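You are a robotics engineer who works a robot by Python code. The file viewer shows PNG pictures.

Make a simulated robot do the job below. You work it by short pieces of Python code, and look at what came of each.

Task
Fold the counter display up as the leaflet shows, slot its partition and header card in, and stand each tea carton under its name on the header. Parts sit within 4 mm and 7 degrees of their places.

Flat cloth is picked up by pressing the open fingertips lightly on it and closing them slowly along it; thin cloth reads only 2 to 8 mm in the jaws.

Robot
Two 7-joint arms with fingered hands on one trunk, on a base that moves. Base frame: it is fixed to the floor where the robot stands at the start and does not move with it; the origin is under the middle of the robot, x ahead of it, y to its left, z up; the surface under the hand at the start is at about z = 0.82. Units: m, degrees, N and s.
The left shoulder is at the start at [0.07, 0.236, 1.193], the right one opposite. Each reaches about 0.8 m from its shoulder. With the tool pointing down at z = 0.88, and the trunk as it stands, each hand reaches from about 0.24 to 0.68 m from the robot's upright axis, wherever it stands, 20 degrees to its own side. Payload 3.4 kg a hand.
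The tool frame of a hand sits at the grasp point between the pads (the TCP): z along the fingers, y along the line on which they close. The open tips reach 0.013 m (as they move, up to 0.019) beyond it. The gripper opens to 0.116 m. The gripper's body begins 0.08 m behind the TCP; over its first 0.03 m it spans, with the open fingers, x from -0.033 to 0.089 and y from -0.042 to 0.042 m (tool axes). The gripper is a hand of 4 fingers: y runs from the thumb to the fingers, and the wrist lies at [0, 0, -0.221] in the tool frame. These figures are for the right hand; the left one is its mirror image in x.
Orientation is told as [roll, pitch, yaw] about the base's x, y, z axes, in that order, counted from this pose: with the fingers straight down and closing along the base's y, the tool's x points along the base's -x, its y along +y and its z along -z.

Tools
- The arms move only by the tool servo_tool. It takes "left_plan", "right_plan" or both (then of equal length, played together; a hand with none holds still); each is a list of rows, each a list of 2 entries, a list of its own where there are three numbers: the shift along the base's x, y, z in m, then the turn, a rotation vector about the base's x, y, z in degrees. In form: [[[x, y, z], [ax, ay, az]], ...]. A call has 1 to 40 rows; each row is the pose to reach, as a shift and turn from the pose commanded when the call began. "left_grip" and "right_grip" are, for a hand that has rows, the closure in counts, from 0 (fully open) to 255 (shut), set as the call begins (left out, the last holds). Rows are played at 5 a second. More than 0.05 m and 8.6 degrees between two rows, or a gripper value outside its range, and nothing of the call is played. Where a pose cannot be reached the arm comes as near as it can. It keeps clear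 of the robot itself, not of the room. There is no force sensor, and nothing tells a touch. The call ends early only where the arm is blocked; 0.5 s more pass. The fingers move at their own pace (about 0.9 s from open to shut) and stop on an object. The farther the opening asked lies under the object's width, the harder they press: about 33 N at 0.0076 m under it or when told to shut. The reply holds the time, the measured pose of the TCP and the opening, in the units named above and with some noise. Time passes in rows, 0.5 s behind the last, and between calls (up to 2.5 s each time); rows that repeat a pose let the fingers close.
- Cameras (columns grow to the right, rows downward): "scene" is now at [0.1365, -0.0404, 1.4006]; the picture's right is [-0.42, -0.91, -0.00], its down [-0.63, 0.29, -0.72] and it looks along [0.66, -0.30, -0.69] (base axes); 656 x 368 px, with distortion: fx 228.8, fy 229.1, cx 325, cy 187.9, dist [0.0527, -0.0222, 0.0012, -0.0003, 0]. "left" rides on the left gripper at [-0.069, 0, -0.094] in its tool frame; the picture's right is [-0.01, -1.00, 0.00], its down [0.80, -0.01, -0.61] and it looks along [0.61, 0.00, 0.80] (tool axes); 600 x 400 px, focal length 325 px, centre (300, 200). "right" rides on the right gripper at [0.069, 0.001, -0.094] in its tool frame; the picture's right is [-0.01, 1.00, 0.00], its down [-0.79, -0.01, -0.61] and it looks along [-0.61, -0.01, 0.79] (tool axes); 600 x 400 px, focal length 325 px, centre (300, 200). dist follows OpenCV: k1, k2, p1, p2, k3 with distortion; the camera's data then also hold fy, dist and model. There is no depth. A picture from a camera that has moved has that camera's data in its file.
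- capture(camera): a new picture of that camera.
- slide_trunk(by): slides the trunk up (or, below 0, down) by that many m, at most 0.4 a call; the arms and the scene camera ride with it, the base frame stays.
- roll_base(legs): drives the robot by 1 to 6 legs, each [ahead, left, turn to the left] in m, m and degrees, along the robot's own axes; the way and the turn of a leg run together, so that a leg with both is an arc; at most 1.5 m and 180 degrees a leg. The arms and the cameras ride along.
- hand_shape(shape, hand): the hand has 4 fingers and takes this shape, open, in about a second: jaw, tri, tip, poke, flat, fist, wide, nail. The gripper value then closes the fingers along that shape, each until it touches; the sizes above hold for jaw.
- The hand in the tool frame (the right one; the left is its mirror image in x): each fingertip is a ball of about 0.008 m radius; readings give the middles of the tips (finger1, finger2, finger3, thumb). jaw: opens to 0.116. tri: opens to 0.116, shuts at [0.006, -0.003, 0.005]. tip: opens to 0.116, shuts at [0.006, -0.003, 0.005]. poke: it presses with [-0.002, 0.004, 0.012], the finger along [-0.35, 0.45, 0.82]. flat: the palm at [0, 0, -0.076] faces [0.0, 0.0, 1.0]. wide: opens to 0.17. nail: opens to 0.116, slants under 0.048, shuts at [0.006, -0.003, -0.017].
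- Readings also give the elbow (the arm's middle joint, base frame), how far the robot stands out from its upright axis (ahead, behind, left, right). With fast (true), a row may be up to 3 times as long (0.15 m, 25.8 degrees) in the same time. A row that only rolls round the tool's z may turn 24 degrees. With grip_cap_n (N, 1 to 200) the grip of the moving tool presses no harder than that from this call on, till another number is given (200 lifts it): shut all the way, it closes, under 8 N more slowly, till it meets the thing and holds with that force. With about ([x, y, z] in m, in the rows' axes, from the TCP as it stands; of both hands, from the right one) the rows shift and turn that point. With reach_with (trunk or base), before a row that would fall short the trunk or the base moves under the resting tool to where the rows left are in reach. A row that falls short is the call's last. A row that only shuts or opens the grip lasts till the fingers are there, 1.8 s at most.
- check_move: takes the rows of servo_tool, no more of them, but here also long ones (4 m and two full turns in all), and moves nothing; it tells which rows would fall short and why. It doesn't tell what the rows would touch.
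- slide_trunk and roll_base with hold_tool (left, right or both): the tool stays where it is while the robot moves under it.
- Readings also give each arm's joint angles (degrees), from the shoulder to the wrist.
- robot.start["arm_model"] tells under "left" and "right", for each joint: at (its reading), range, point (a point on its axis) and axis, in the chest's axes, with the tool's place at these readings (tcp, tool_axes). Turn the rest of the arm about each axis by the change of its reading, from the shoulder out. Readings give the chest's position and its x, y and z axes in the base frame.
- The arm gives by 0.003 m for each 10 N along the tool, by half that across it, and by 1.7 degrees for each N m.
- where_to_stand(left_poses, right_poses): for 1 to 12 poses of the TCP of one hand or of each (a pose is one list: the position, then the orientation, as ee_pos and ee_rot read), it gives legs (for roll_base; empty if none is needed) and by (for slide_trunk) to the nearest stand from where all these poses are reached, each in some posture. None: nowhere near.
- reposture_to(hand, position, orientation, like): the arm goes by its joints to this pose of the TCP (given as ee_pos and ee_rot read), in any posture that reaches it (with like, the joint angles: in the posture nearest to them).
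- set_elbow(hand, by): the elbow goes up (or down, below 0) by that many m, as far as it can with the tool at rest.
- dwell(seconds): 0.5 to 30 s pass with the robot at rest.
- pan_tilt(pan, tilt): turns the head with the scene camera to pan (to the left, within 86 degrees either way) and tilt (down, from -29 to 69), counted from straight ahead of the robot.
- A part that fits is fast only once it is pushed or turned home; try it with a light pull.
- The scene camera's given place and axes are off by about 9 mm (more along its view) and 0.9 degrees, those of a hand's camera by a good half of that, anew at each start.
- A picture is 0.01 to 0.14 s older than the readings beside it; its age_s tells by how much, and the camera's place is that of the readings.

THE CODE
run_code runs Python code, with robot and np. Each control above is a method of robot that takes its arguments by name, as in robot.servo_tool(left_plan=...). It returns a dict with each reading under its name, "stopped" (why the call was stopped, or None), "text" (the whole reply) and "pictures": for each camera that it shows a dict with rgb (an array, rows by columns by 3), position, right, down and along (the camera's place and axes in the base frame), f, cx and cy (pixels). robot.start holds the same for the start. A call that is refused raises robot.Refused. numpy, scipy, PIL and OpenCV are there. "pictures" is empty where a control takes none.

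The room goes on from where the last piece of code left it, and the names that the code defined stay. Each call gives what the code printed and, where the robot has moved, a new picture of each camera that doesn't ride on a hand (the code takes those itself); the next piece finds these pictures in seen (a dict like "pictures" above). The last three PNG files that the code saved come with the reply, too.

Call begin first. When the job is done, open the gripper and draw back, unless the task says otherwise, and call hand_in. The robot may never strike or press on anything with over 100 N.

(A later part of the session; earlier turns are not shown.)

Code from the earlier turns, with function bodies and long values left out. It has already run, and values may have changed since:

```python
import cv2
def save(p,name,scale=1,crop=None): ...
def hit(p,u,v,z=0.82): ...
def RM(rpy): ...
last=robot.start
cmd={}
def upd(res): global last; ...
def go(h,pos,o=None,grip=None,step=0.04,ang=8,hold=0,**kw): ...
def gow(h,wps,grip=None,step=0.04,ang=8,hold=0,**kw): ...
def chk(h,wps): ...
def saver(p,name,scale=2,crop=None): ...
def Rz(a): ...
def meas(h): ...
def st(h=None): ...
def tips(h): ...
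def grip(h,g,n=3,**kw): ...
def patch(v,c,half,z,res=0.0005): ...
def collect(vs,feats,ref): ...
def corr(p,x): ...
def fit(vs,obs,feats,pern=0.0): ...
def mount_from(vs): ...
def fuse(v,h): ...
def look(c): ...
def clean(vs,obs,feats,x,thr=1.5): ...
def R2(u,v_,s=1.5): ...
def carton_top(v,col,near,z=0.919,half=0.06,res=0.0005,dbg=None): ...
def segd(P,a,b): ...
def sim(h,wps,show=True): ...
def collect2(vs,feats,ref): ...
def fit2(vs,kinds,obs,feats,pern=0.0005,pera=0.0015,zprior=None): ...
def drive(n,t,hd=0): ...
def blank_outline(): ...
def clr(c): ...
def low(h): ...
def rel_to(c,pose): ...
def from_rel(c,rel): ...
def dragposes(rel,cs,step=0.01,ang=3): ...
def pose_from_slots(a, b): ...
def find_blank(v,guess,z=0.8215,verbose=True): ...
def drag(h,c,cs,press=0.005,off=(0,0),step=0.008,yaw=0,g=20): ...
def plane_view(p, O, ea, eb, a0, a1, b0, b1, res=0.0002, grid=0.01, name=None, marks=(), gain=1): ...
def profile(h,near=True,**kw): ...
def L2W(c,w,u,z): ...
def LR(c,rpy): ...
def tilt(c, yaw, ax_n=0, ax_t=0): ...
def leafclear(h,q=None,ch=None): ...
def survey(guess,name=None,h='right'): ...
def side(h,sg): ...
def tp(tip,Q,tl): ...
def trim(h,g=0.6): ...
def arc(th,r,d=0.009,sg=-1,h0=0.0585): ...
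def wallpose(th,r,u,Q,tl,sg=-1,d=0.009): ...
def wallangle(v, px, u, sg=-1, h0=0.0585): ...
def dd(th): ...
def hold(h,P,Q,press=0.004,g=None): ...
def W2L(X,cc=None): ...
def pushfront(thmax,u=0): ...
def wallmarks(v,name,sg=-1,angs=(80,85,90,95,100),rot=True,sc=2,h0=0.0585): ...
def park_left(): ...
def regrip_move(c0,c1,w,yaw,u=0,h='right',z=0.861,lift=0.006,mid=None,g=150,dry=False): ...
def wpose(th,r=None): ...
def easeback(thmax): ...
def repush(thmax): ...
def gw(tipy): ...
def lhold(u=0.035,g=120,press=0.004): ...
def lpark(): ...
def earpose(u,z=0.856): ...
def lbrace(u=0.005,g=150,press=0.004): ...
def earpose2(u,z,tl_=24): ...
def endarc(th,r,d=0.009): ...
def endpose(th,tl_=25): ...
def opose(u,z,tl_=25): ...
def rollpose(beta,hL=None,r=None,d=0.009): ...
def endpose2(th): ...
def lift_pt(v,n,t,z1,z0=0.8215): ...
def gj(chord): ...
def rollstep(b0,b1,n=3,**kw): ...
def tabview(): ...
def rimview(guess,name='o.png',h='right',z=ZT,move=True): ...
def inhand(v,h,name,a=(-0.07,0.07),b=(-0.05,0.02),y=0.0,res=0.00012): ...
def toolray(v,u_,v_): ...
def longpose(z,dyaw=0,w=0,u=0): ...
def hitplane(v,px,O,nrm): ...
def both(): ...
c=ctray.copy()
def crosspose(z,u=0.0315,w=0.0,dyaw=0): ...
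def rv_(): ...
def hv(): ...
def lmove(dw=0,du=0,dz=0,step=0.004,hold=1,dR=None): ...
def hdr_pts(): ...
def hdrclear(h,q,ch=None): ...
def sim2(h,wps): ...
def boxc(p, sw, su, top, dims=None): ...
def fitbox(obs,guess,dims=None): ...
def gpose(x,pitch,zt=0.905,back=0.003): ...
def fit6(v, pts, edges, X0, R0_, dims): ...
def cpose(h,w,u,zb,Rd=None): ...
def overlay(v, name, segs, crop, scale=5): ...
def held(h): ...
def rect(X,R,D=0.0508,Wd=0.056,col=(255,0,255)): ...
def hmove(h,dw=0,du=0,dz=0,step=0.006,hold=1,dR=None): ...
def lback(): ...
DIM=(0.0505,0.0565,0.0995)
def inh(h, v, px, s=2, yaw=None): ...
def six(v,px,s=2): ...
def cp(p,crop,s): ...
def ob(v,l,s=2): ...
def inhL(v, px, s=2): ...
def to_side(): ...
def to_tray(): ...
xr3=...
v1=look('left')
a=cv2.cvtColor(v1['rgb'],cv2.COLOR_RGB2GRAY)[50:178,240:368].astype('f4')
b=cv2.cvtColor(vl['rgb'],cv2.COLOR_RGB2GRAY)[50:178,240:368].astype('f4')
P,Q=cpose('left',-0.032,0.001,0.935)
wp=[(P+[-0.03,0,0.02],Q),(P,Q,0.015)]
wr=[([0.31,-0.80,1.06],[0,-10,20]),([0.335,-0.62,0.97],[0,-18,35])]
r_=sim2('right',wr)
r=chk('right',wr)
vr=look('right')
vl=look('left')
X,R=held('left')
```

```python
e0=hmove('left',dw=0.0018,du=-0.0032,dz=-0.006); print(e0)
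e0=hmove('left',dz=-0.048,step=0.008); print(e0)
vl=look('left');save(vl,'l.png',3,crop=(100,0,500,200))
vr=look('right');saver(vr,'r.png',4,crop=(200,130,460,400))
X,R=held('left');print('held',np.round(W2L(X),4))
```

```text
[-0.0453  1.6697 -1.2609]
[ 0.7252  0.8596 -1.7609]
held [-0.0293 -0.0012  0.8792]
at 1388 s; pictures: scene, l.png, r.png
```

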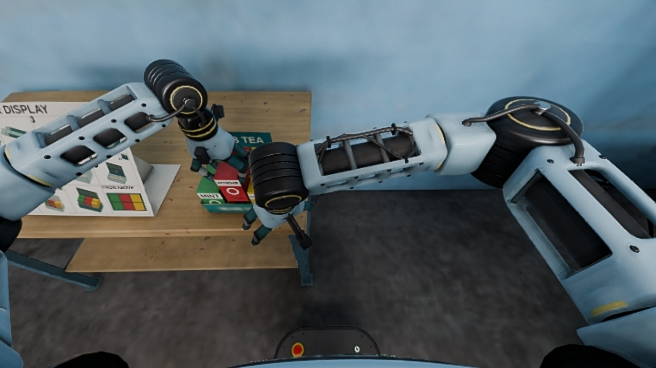

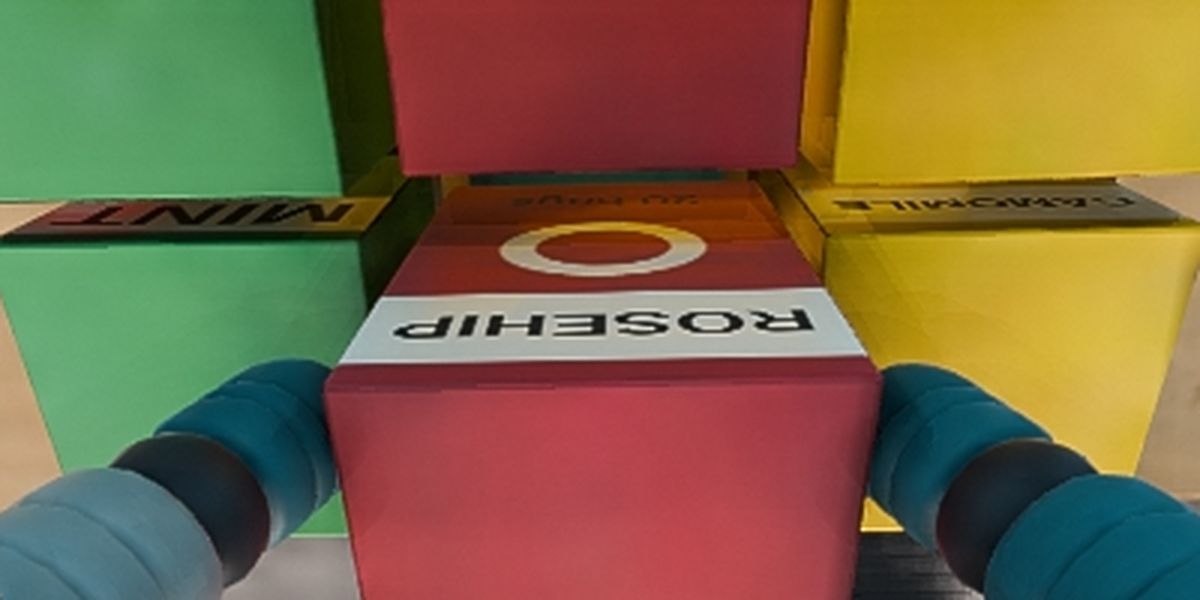

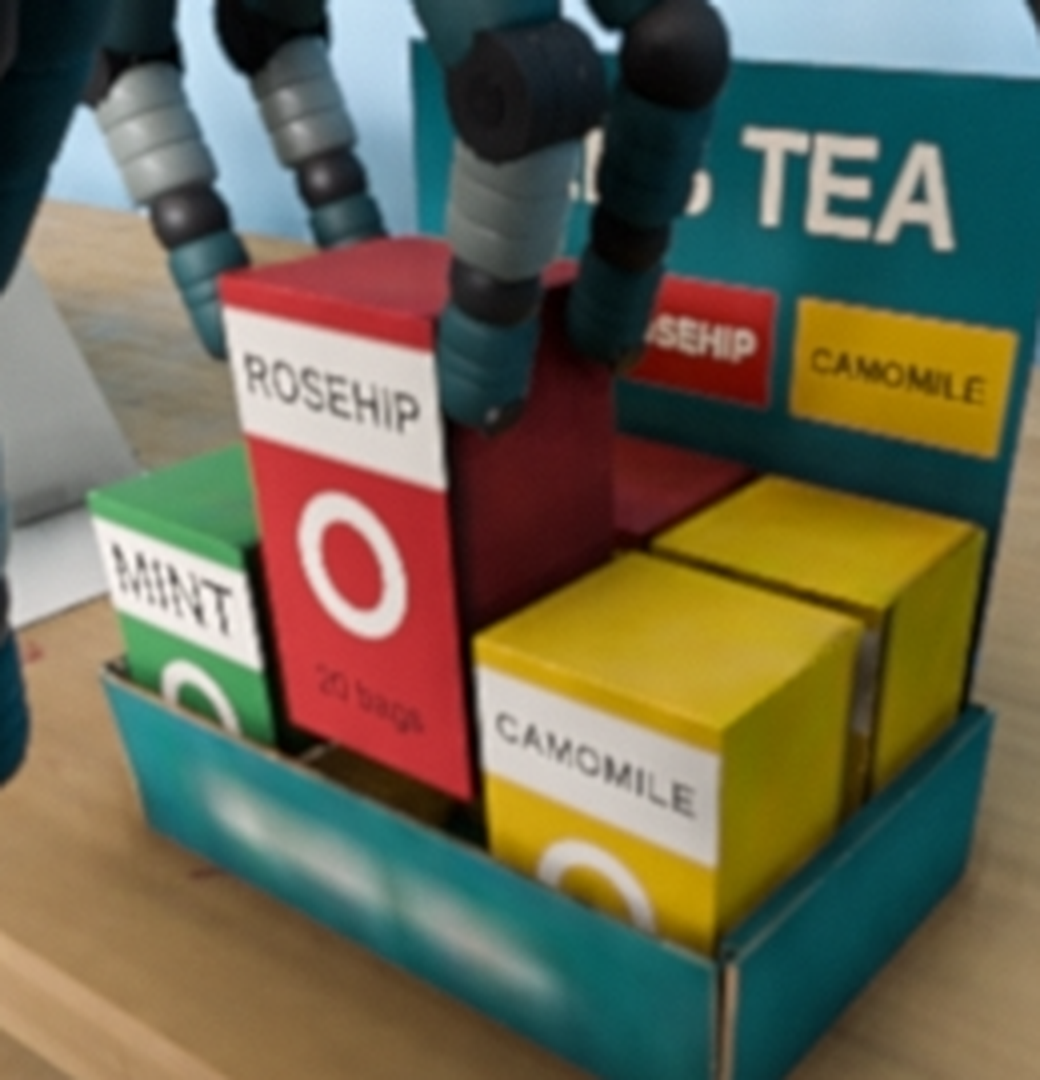

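```python
e=hmove('left',du=0.0016,dz=-0.004); print(np.round(e,1))
for k in range(4):
    e=hmove('left',dz=-0.004); print(np.round(e,1))
    if e[2]>0.9: break
else:
    e=hmove('left',dz=-0.012); print(np.round(e,1),low('left'))
vl=look('left');save(vl,'l.png',3,crop=(100,0,500,300))
vr=look('right');saver(vr,'r.png',4,crop=(200,130,460,400))
X,R=held('left');print('held',np.round(W2L(X),4),low('left'))
```

```text
[-0.4  2.2 -1.1]
[-1.6  1.8 -1.1]
[-1.3  0.4 -1.2]
[ 0.   1.4 -1.4]
[-0.5  0.6 -0.3]
[-0.4  0.9 -0.5] 0.9317443136995658
held [-0.0304  0.0005  0.8485] 0.9317443136995658
at 1392 s; pictures: scene, l.png, r.png
```

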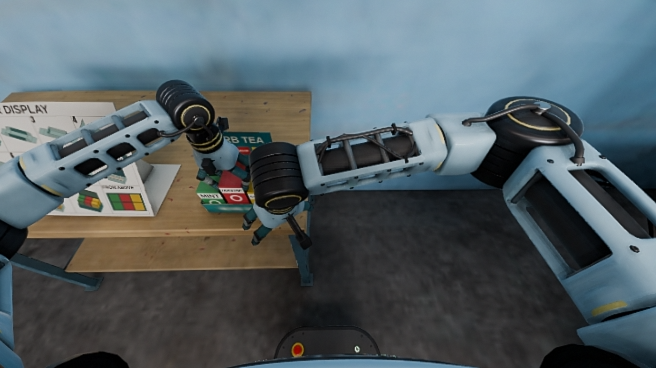

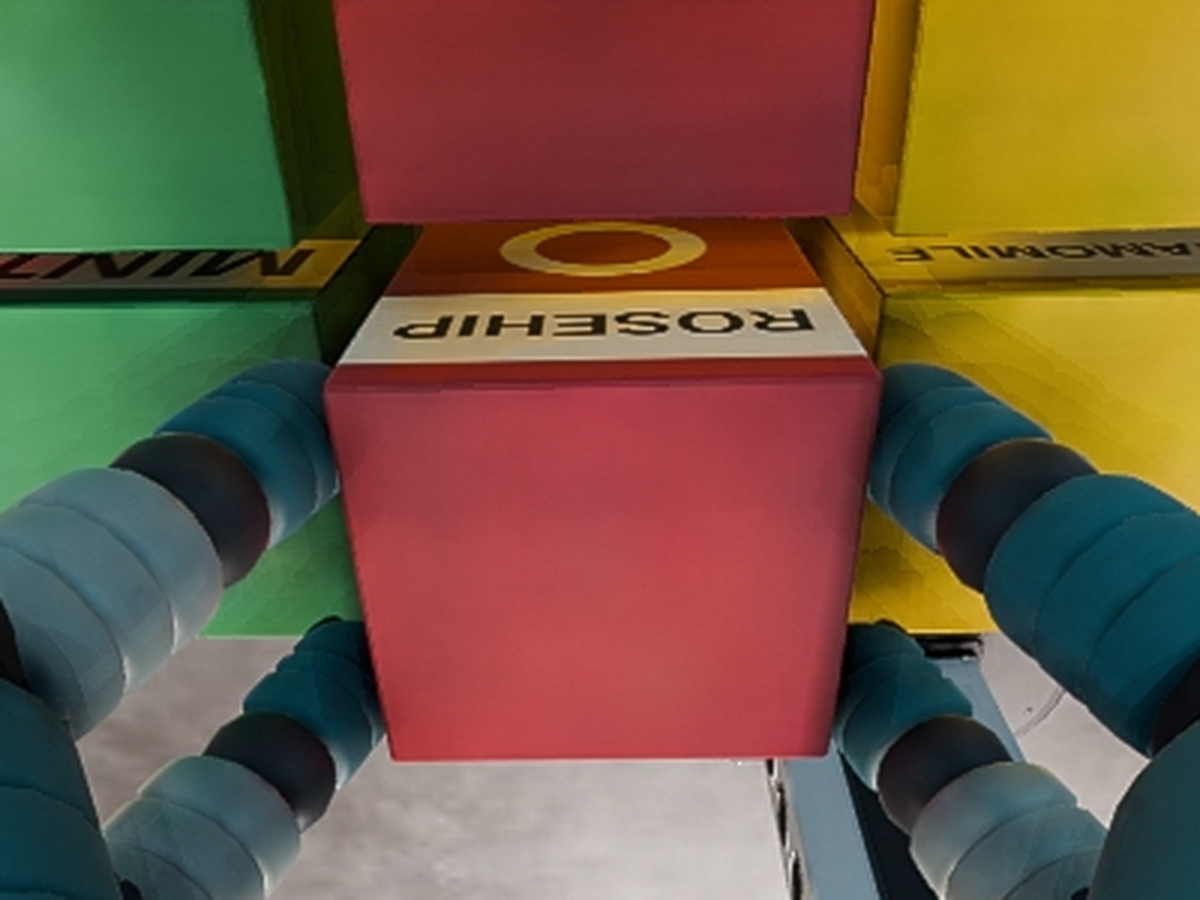

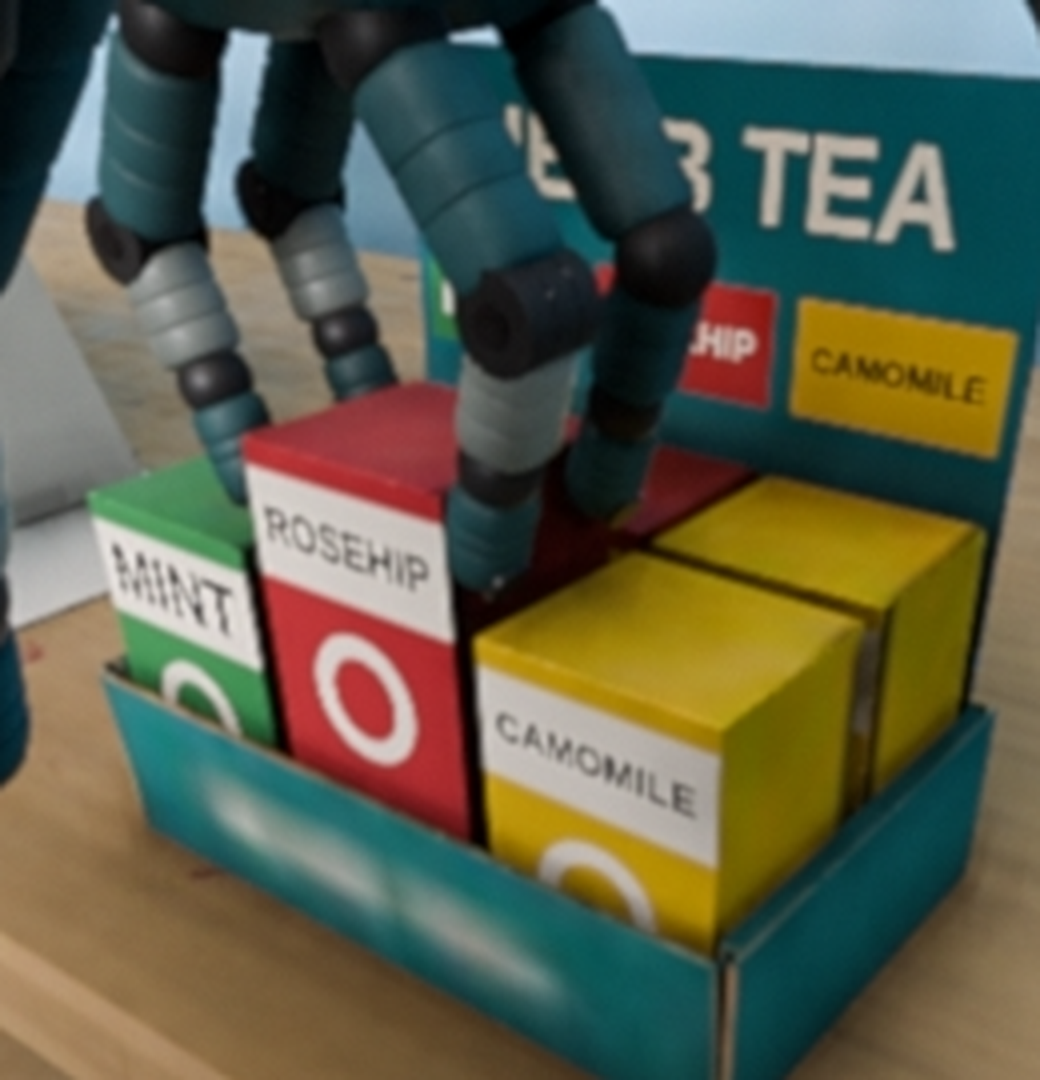

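```python
e=hmove('left',dz=-0.0085,dw=0.0005); print(np.round(e,1),low('left'))
grip('left',122,n=5); print(last['left_grip_width'])
hmove('left',dz=0.06,step=0.012)
vr=look('right');saver(vr,'r.png',4,crop=(200,130,460,400))
wp=[(L2W(c,-0.005,0,1.07),RM([0,-22,c[2]]))]
r_=sim2('left',wp); assert r_[0] and r_[1]>0.025
gow('left',wp,grip=0,step=0.02,hold=2)
vl=look('left');save(vl,'l.png',2)
plane_view(vl,np.r_[c[:2],0.9215],-Rz(c[2])[:,1],Rz(c[2])[:,0],-0.115,0.115,-0.075,0.075,res=0.0002,name='o.png')
```

```text
[ 0.8  1.7 -0.6] 0.9232079505330856
0.0597
ok True margin 19 hdr {'fore': 0.204, 'upper': 0.331, 'hand': 0.089, 'cam': 0.097, 'fing': 0.048} leaf 0.148 q [  76.   59.  -63.  115. -108.   92.  -40.]
at 1398 s; pictures: scene, r.png, l.png, o.png
```

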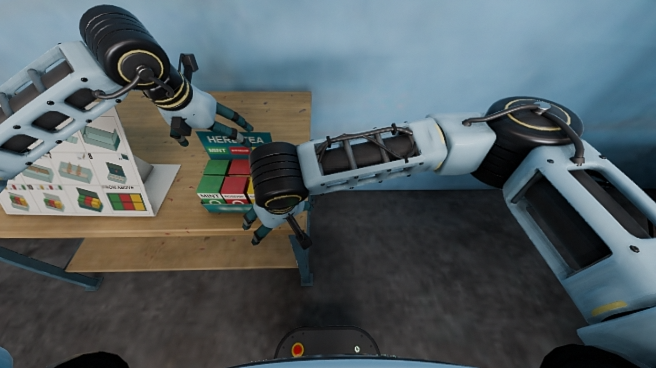

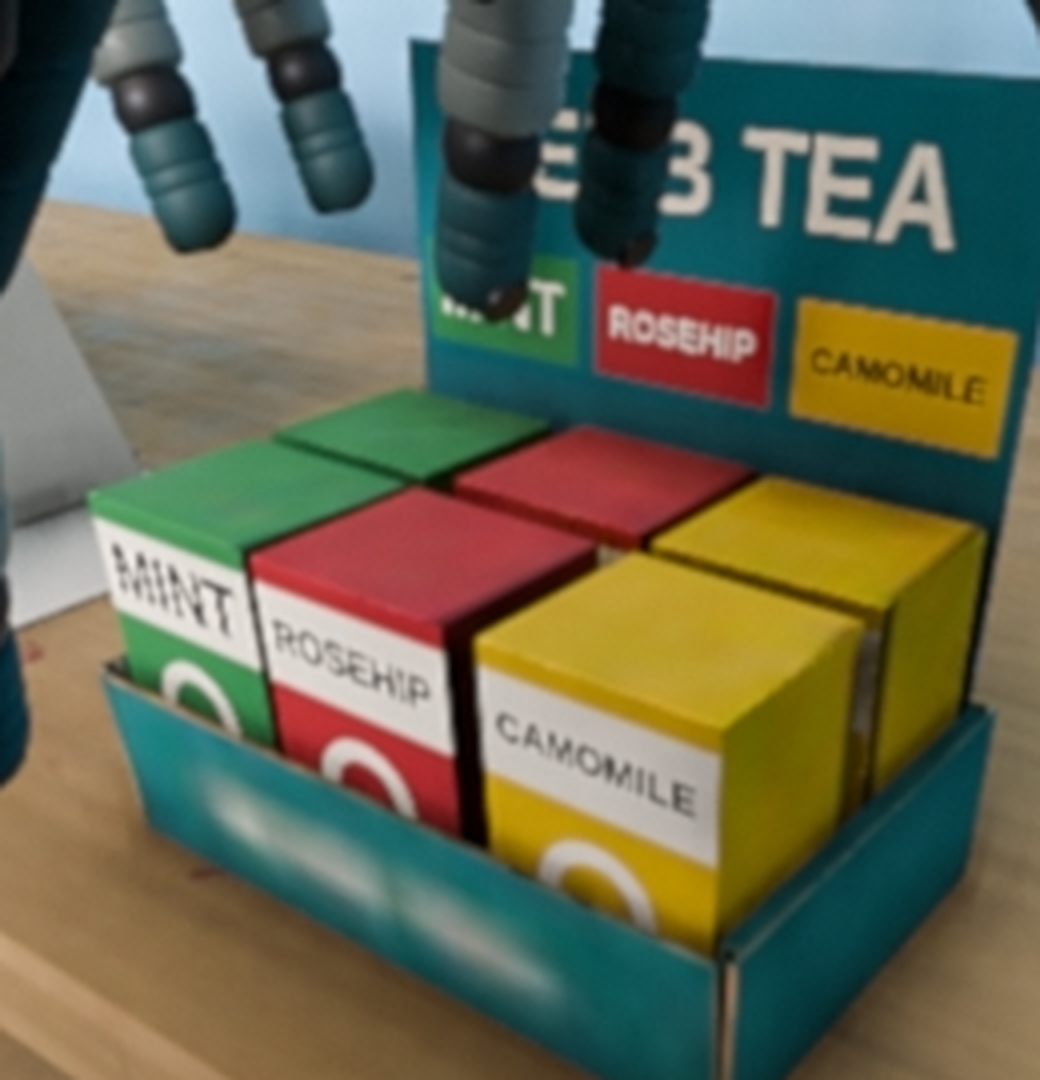

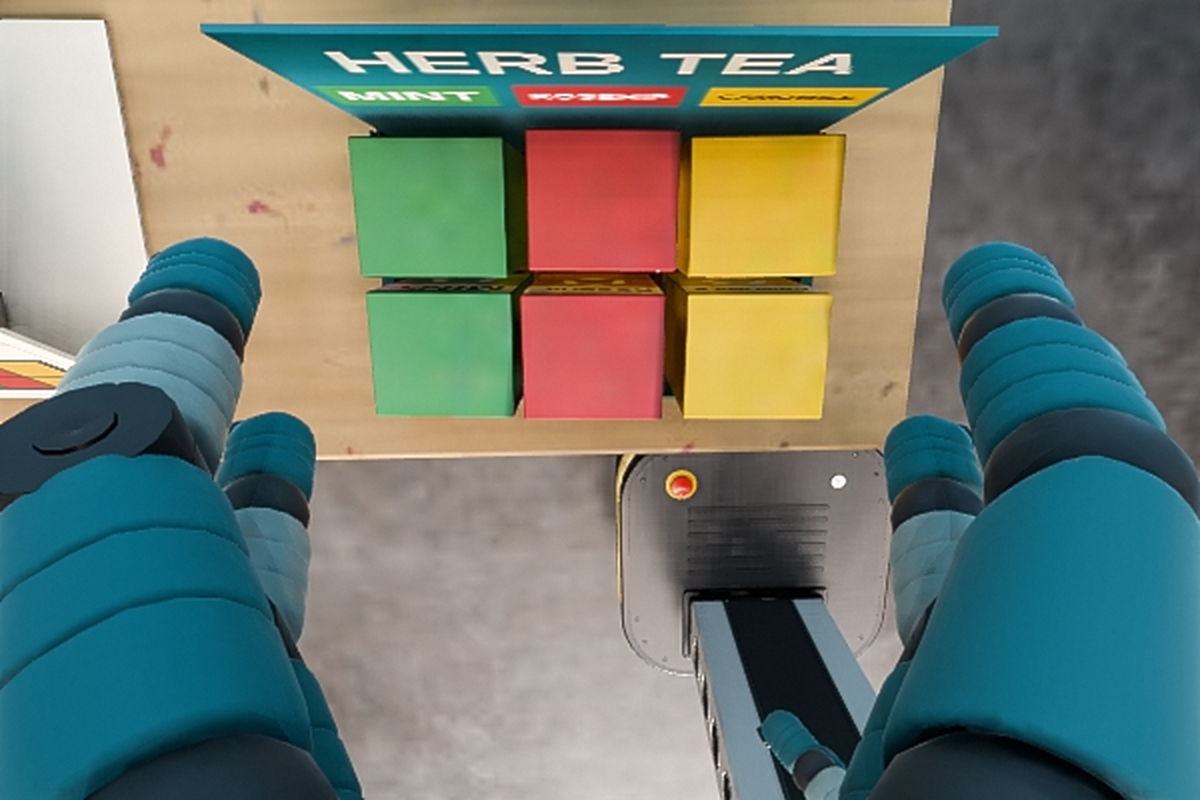

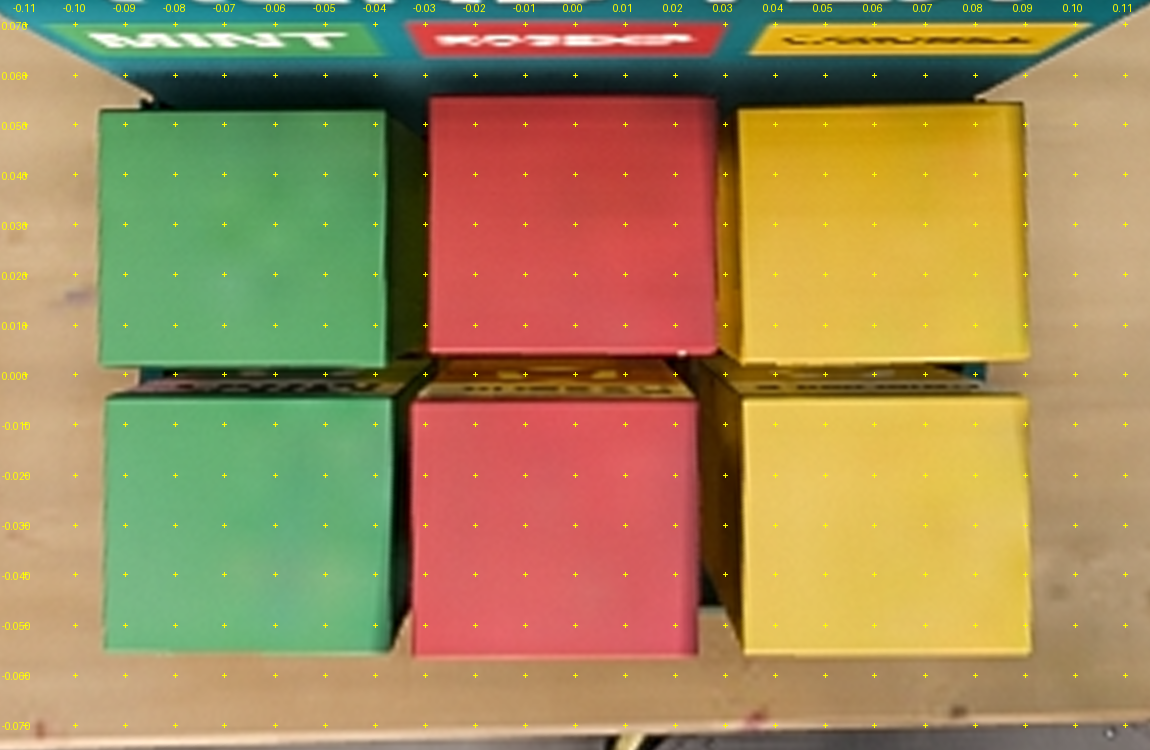

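```python
vtop=vl
gow('left',[([0.42,-0.48,1.09],None),([0.33,-0.47,1.10],[0,-5,0])])
wr=[([0.36,-0.72,0.98],[0,-20,50]),(L2W(c,0.02,-0.22,0.94),RM([0,-40,88]))]
r_=sim2('right',wr); r=chk('right',wr)
if r_[0] and r_[1]>0.03 and 'every row' in r['text']:
    gow('right',wr,grip=0,hold=2)
vr=look('right');saver(vr,'r.png',2);st()
plane_view(vr,L2W(c,0,-0.095,0),Rz(c[2])[:,0],[0,0,1],-0.09,0.09,0.81,1.02,res=0.0002,name='o.png')
```

```text
ok True margin 21 hdr {'fore': 0.233, 'upper': 0.455, 'hand': 0.136, 'cam': 0.219, 'fing': 0.098} leaf 0.369 q [  72.   29.  -84.   80.  104.  -55. -138.]
every row is in reach
right fingertips at the last pose, as now bent (base frame): [[0.202, -0.811, 0.924], [0.211, -0.783, 0.948], [0.336, -0.827, 0.949], [0.328, -0.853, 0.925]]
left [ 0.3287 -0.4686  1.0981] [-0.  -5.1  0.1] w 0.1161 err [-1.3  1.4 -1.9] J [79.4, 73.6, -58.2, 132.8, -81.9, 105.1, -30.6] elb [ 0.144 -0.232  1.219] t 1401.9
right [ 0.4963 -0.7089  0.9412] [  0.3 -40.   88. ] w 0.1156 err [-1.  -1.3  1.2] J [71.0, 28.9, -82.6, 80.1, 102.6, -55.3, -137.9] elb [ 0.279 -1.068  1.145] t 1401.9
at 1402 s; pictures: scene, r.png, o.png
```

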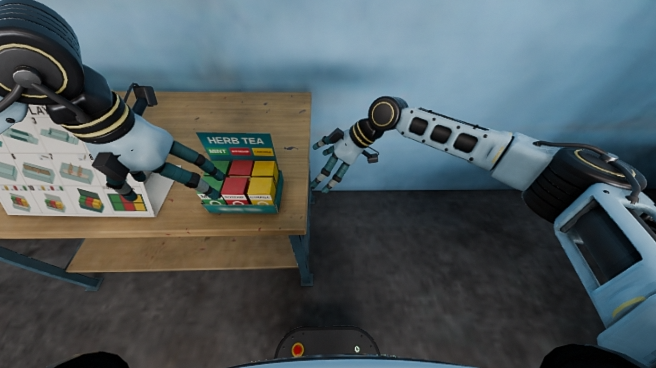

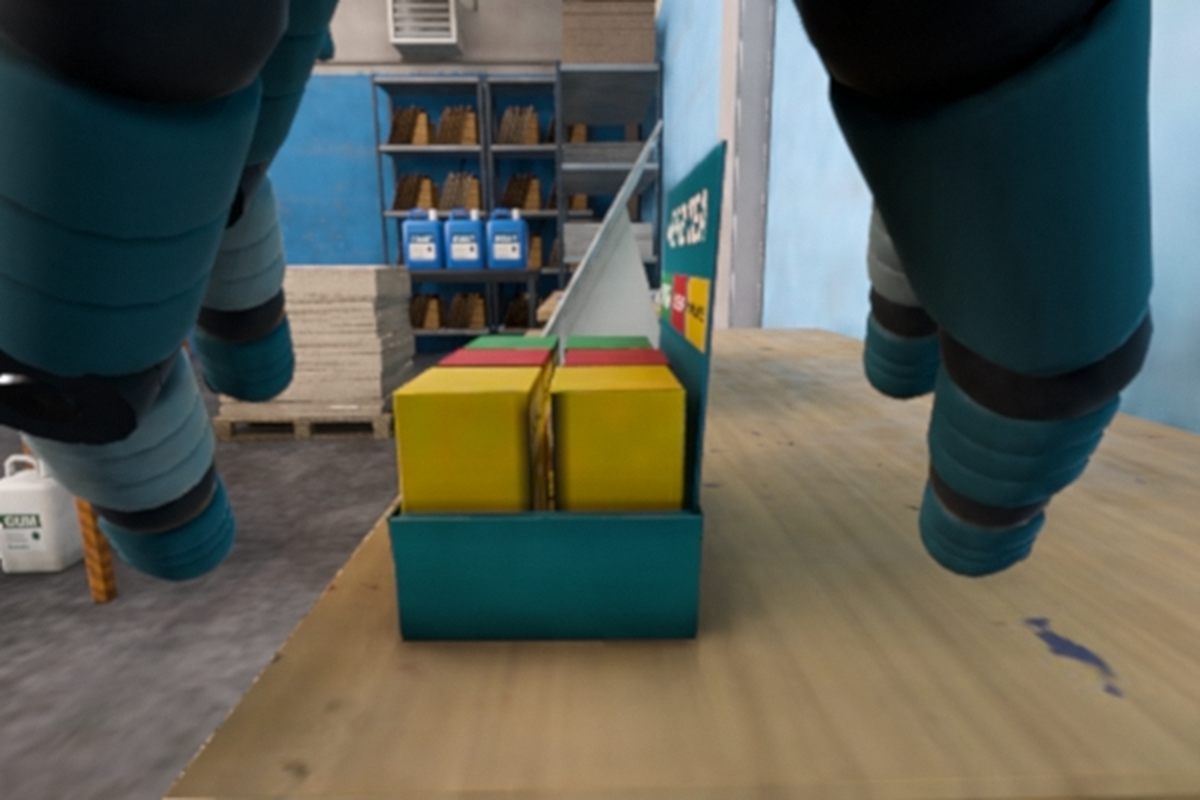

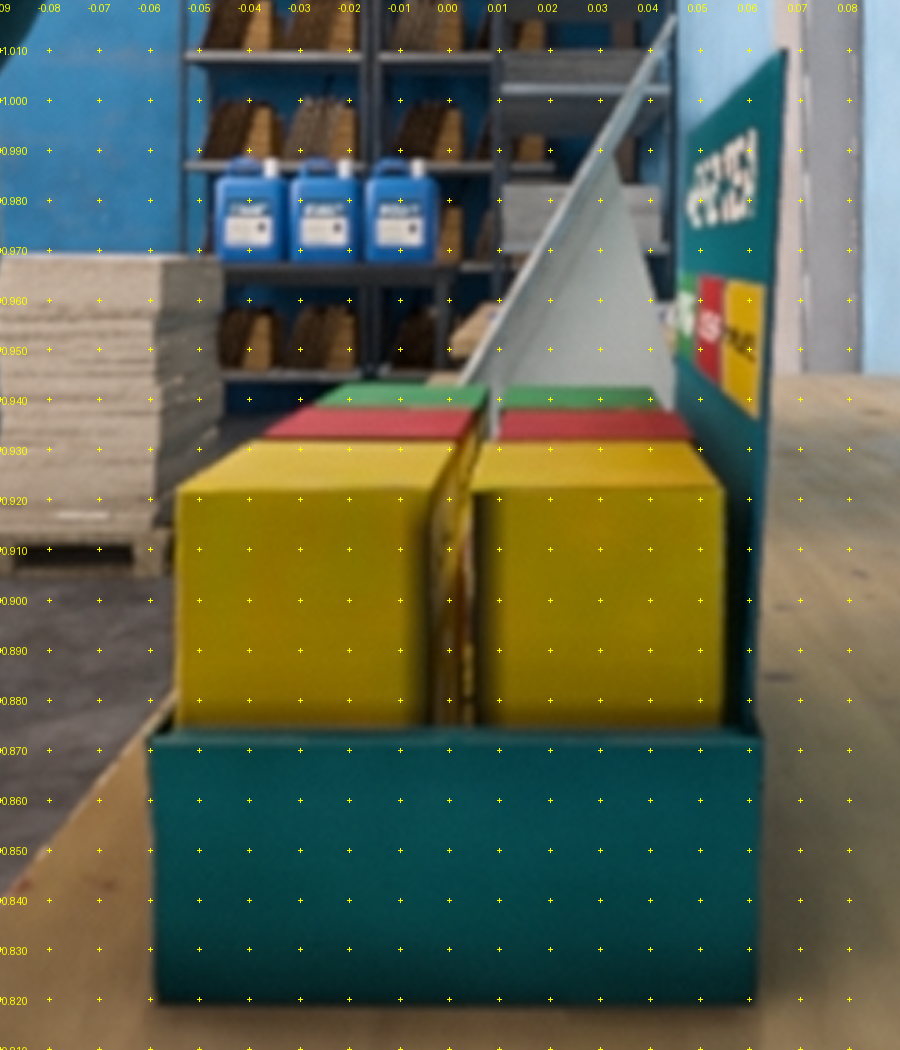

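```python
go('right',L2W(c,0.057,-0.225,0.94),RM([0,-40,88]),hold=1)
Ql=RM([0,0,90+c[2]])
wl=[([0.42,-0.48,1.09],[0,0,45]),(L2W(c,0.064,0,1.06),Ql)]
r_=sim2('left',wl); r=chk('left',wl)
assert r_[0] and r_[1]>0.025 and 'every row' in r['text']
gow('left',wl,grip=185,step=0.03,hold=2)
trim('left',0.8); go('left',L2W(c,0.064,0,1.04),Ql,hold=2)
def side():
    v=look('right'); plane_view(v,L2W(c,0,-0.092,0),Rz(c[2])[:,0],[0,0,1],-0.01,0.10,0.81,1.03,res=0.0002,name='o.png'); return v
vr=side()
vl=look('left');save(vl,'l.png',1.5);st()
```

```text
ok True margin 5 hdr {'fore': 0.207, 'upper': 0.272, 'hand': 0.092, 'cam': 0.122, 'fing': 0.048} leaf 0.16 q [  85.   33.  -70.   67. -101.  105.   30.]
every row is in reach
left fingertips at the last pose, as now bent (base frame): [[0.326, -0.588, 1.054], [0.313, -0.624, 1.054], [0.438, -0.667, 1.054], [0.45, -0.632, 1.054]]
left [ 0.5507 -0.4896  1.0402] [-0.1 -0.1 88. ] w 0.0328 err [ 1.5 -0.3  0.2] J [84.7, 35.3, -74.2, 69.1, -98.9, 100.2, 30.8] elb [ 0.276 -0.352  1.213] t 1406.6
right [ 0.5334 -0.715   0.9399] [  0.3 -40.   87.9] w 0.1156 err [-0.7 -1.1 -0.1] J [72.0, 23.5, -82.4, 67.3, 107.2, -57.7, -146.2] elb [ 0.286 -1.044  1.153] t 1406.6
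at 1407 s; pictures: scene, o.png, l.png
```

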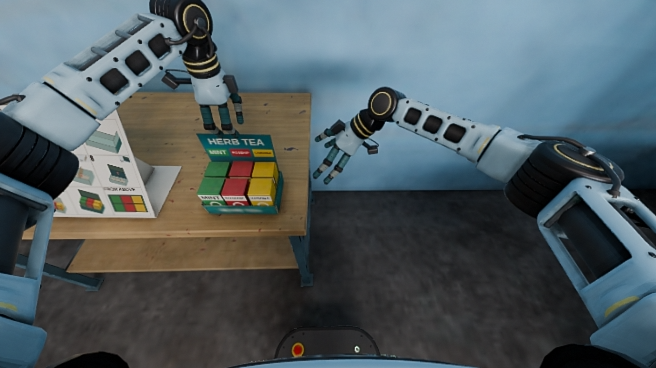

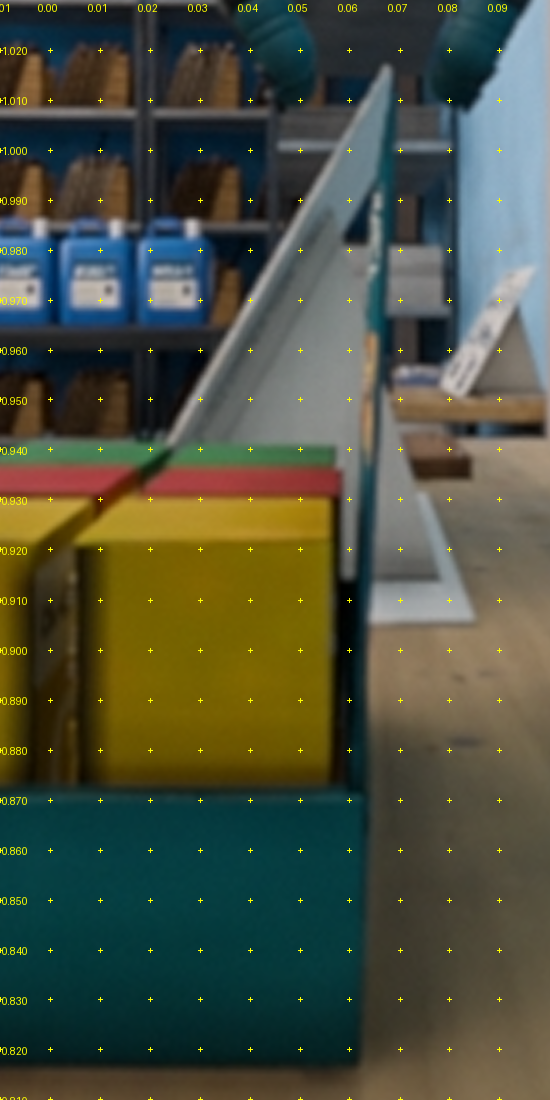

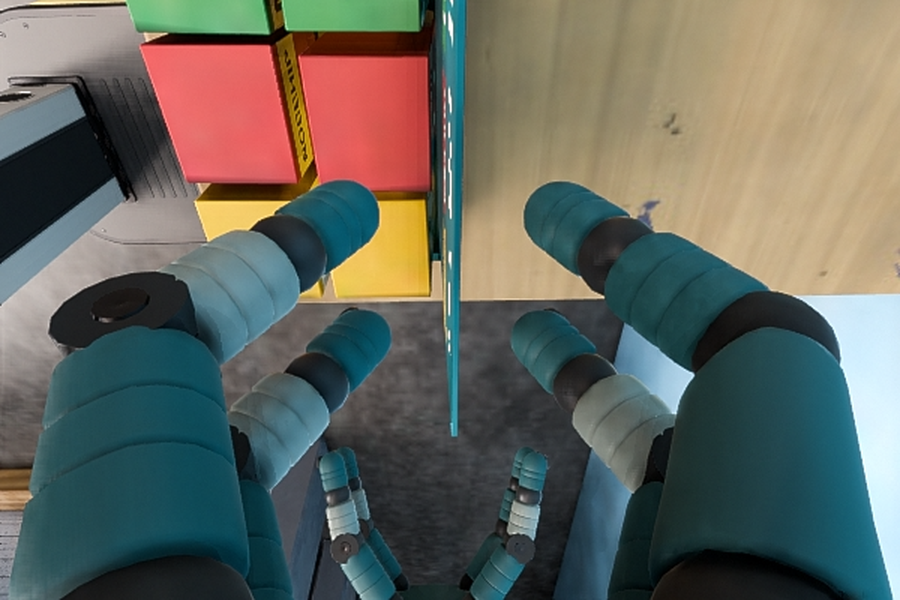

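```python
hmove('left',dz=-0.039,step=0.01)
hmove('left',dw=-0.012,step=0.003)
hmove('left',dw=-0.006,step=0.0007)
vr=side()
vl=look('left');save(vl,'l.png',2);print(np.round(W2L(meas('left')[0]),4))
```

```text
[0.0462 0.0002 1.0009]
at 1411 s; pictures: scene, o.png, l.png
```

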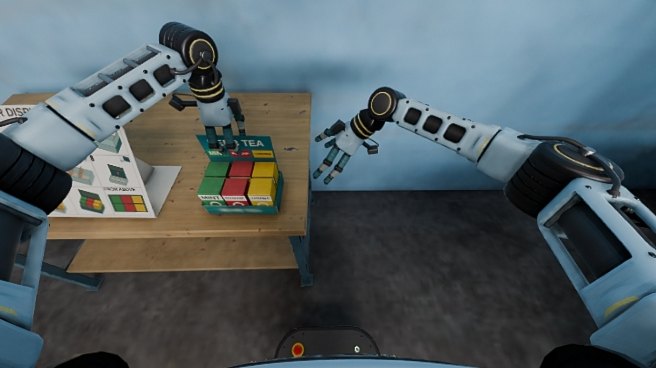

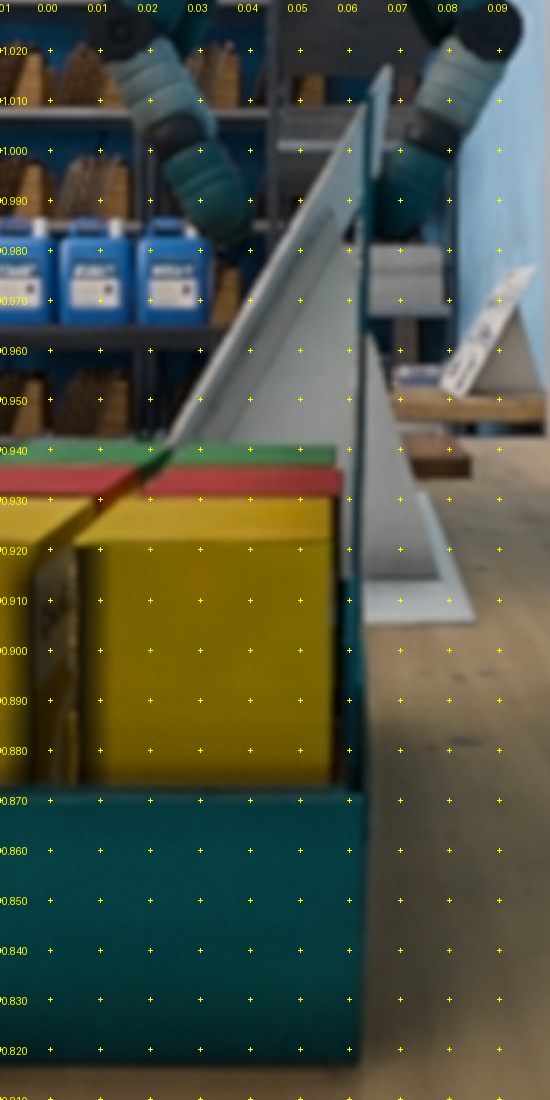

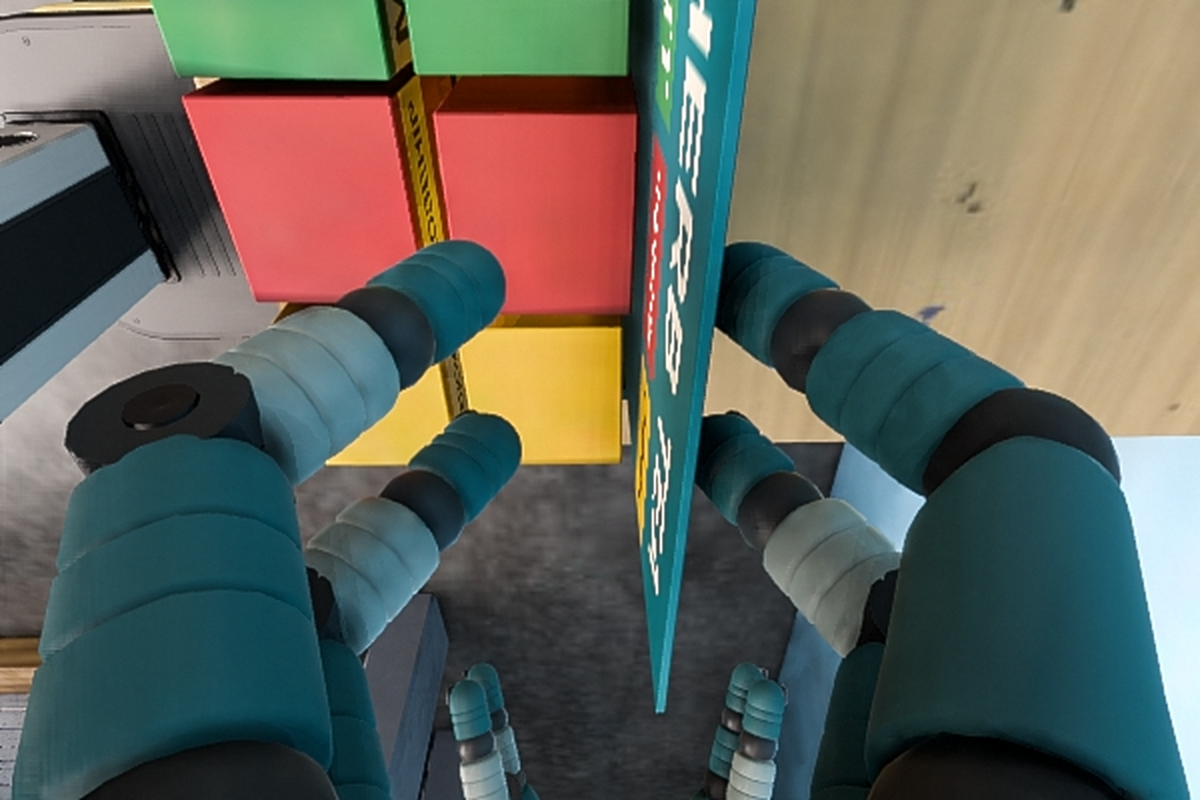

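```python
hmove('left',dw=-0.004,step=0.0004)
vr=side()
vl=look('left');save(vl,'l.png',2);print(np.round(W2L(meas('left')[0]),4))
```

```text
[0.0432 0.0012 1.0009]
at 1414 s; pictures: scene, o.png, l.png
```

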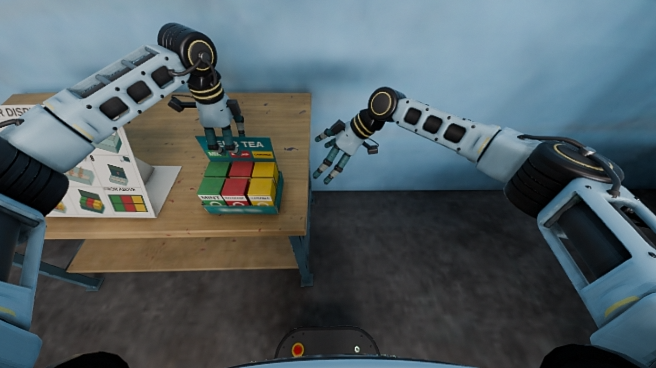

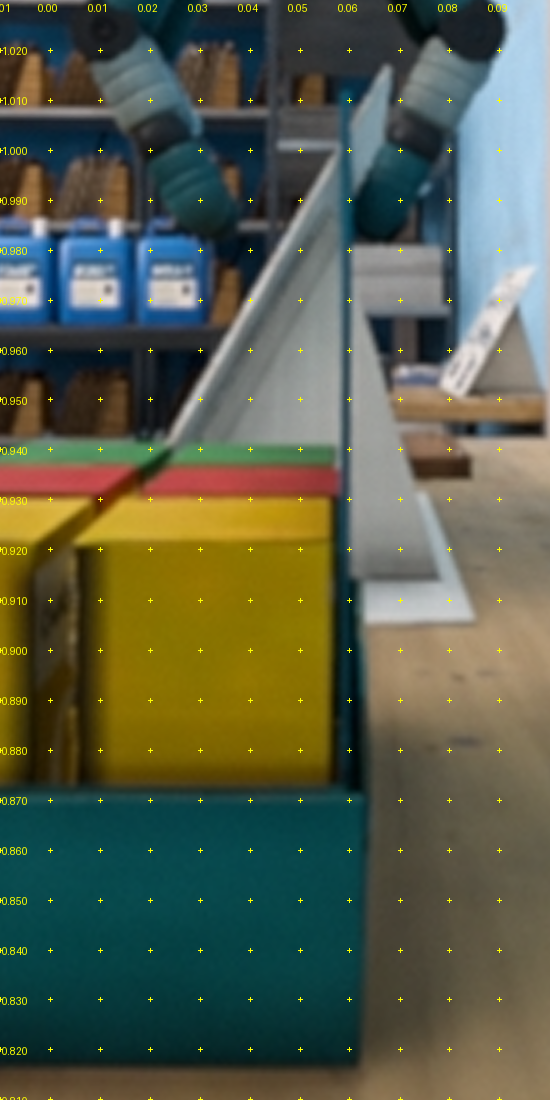

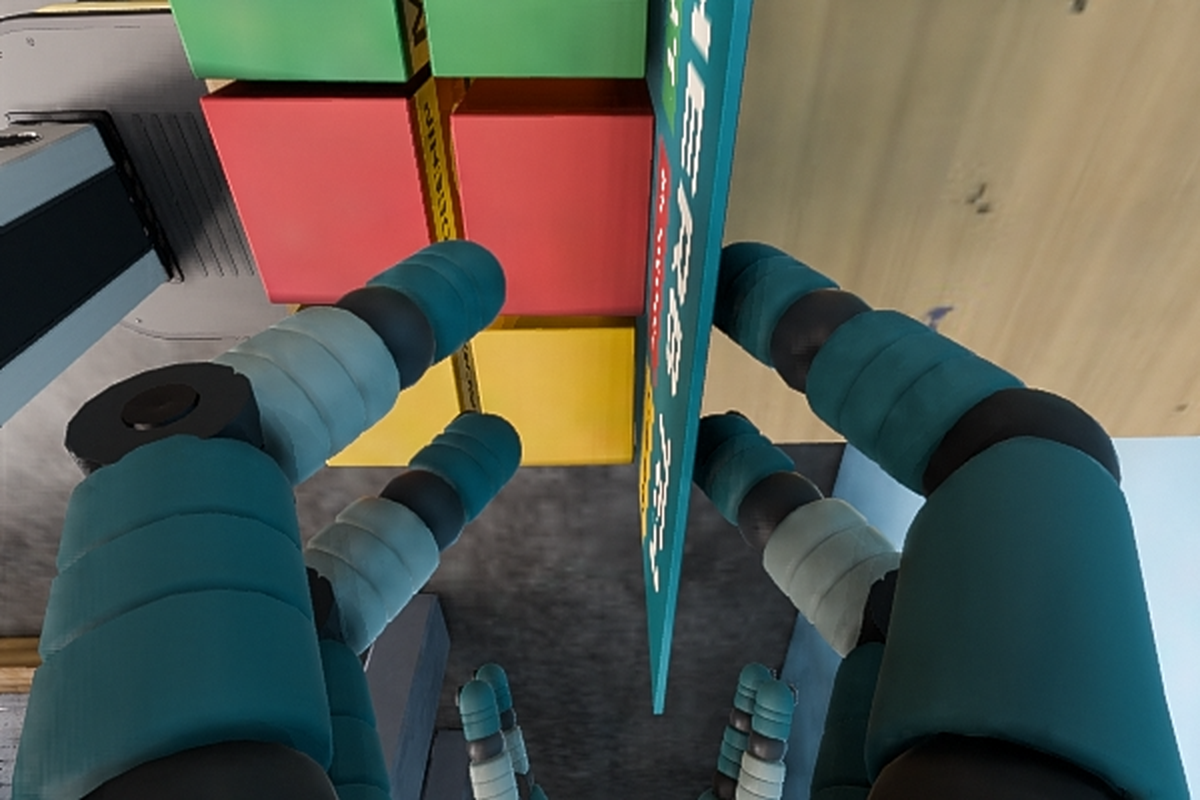

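```python
hmove('left',dw=0.003,step=0.0003)
hmove('left',dw=0.011,step=0.002)
hmove('left',dz=0.06,step=0.012)
upd(robot.dwell(seconds=5))
vr=side()
vl=look('left');save(vl,'l.png',2)
```

```text
at 1424 s; pictures: scene, o.png, l.png
```

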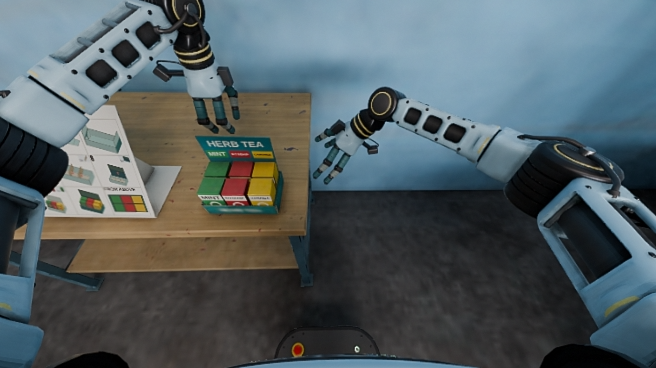

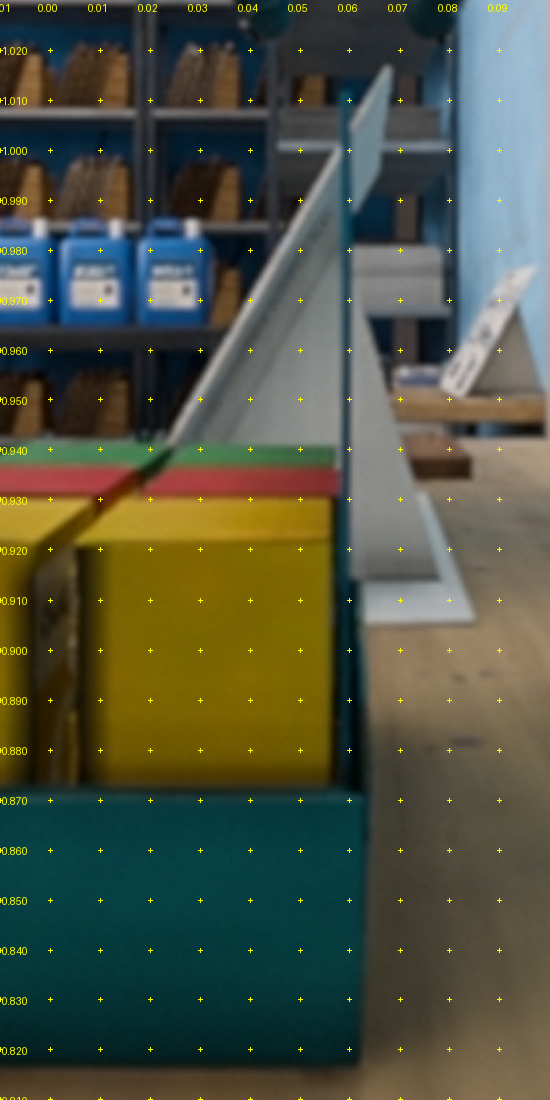

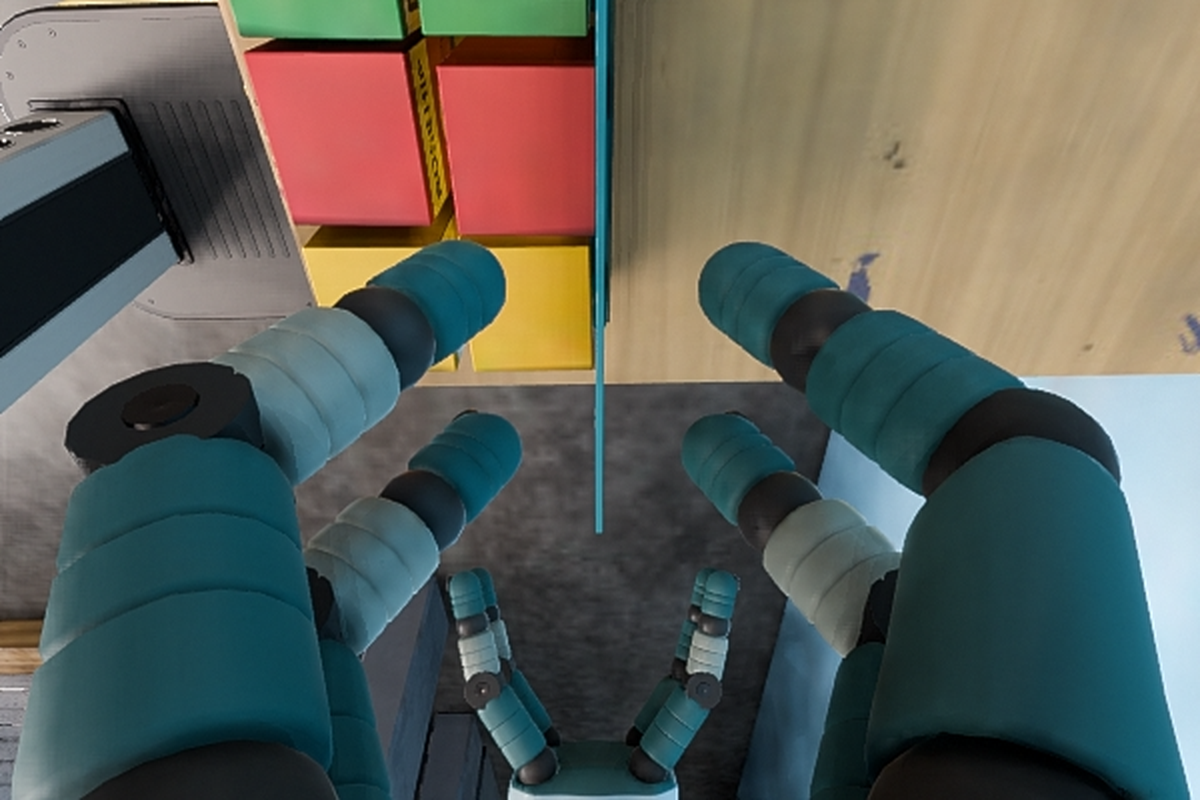

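```python
wl=[([0.42,-0.48,1.10],[0,0,45]),([0.31,-0.44,1.12],[0,0,0])]
r_=sim2('left',wl); assert r_[0] and r_[1]>0.025
gow('left',wl,grip=0,step=0.03)
wr=[([0.36,-0.74,0.98],[0,-30,50]),([0.29,-0.66,0.99],[0,-30,28])]
r_=sim2('right',wr); r=chk('right',wr)
if r_[0] and r_[1]>0.03 and 'every row' in r['text']:
    gow('right',wr,grip=0,hold=2)
vr=look('right');saver(vr,'r.png',4,crop=(160,130,460,390))
gow('right',[([0.29,-0.82,1.06],[0,-10,15]),([0.27,-0.95,1.12],[0,0,0])])
drive(-0.12,-0.55)
upd(robot.pan_tilt(pan=12,tilt=40))
upd(robot.dwell(seconds=3))
vs=look('scene');save(vs,'s.png',2);st()
```

```text
ok True margin 5 hdr {'fore': 0.221, 'upper': 0.293, 'hand': 0.101, 'cam': 0.13, 'fing': 0.05} leaf 0.165 q [ 85.  77. -60. 130. -75. 110. -35.]
ok True margin 10 hdr {'fore': 0.244, 'upper': 0.443, 'hand': 0.146, 'cam': 0.231, 'fing': 0.118} leaf 0.391 q [ 78.  14. -94. 131.  47. -91.  -2.]
every row is in reach
right fingertips at the last pose, as now bent (base frame): [[0.057, -0.653, 0.976], [0.09, -0.647, 0.995], [0.114, -0.777, 0.996], [0.084, -0.784, 0.977]]
base (array([-0.1173, -0.5407]), -0.5, 1.234)
left [ 0.2243 -0.2629  1.1194] [ 0.1  0.1 -0.3] w 0.1154 err [ 0.4 -0.2 -0.1] J [85.0, 78.9, -62.1, 130.9, -75.3, 107.8, -35.8] elb [ 0.037 -0.047  1.241] t 1438.6
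right [ 0.1837 -0.772   1.1198] [-0.1 -0.1 -0. ] w 0.1156 err [ 0.4 -0.3 -0.1] J [81.7, 70.6, -55.6, 139.7, 108.8, -109.0, -19.0] elb [ 0.062 -1.034  1.236] t 1438.6
at 1439 s; pictures: scene, r.png, s.png
```

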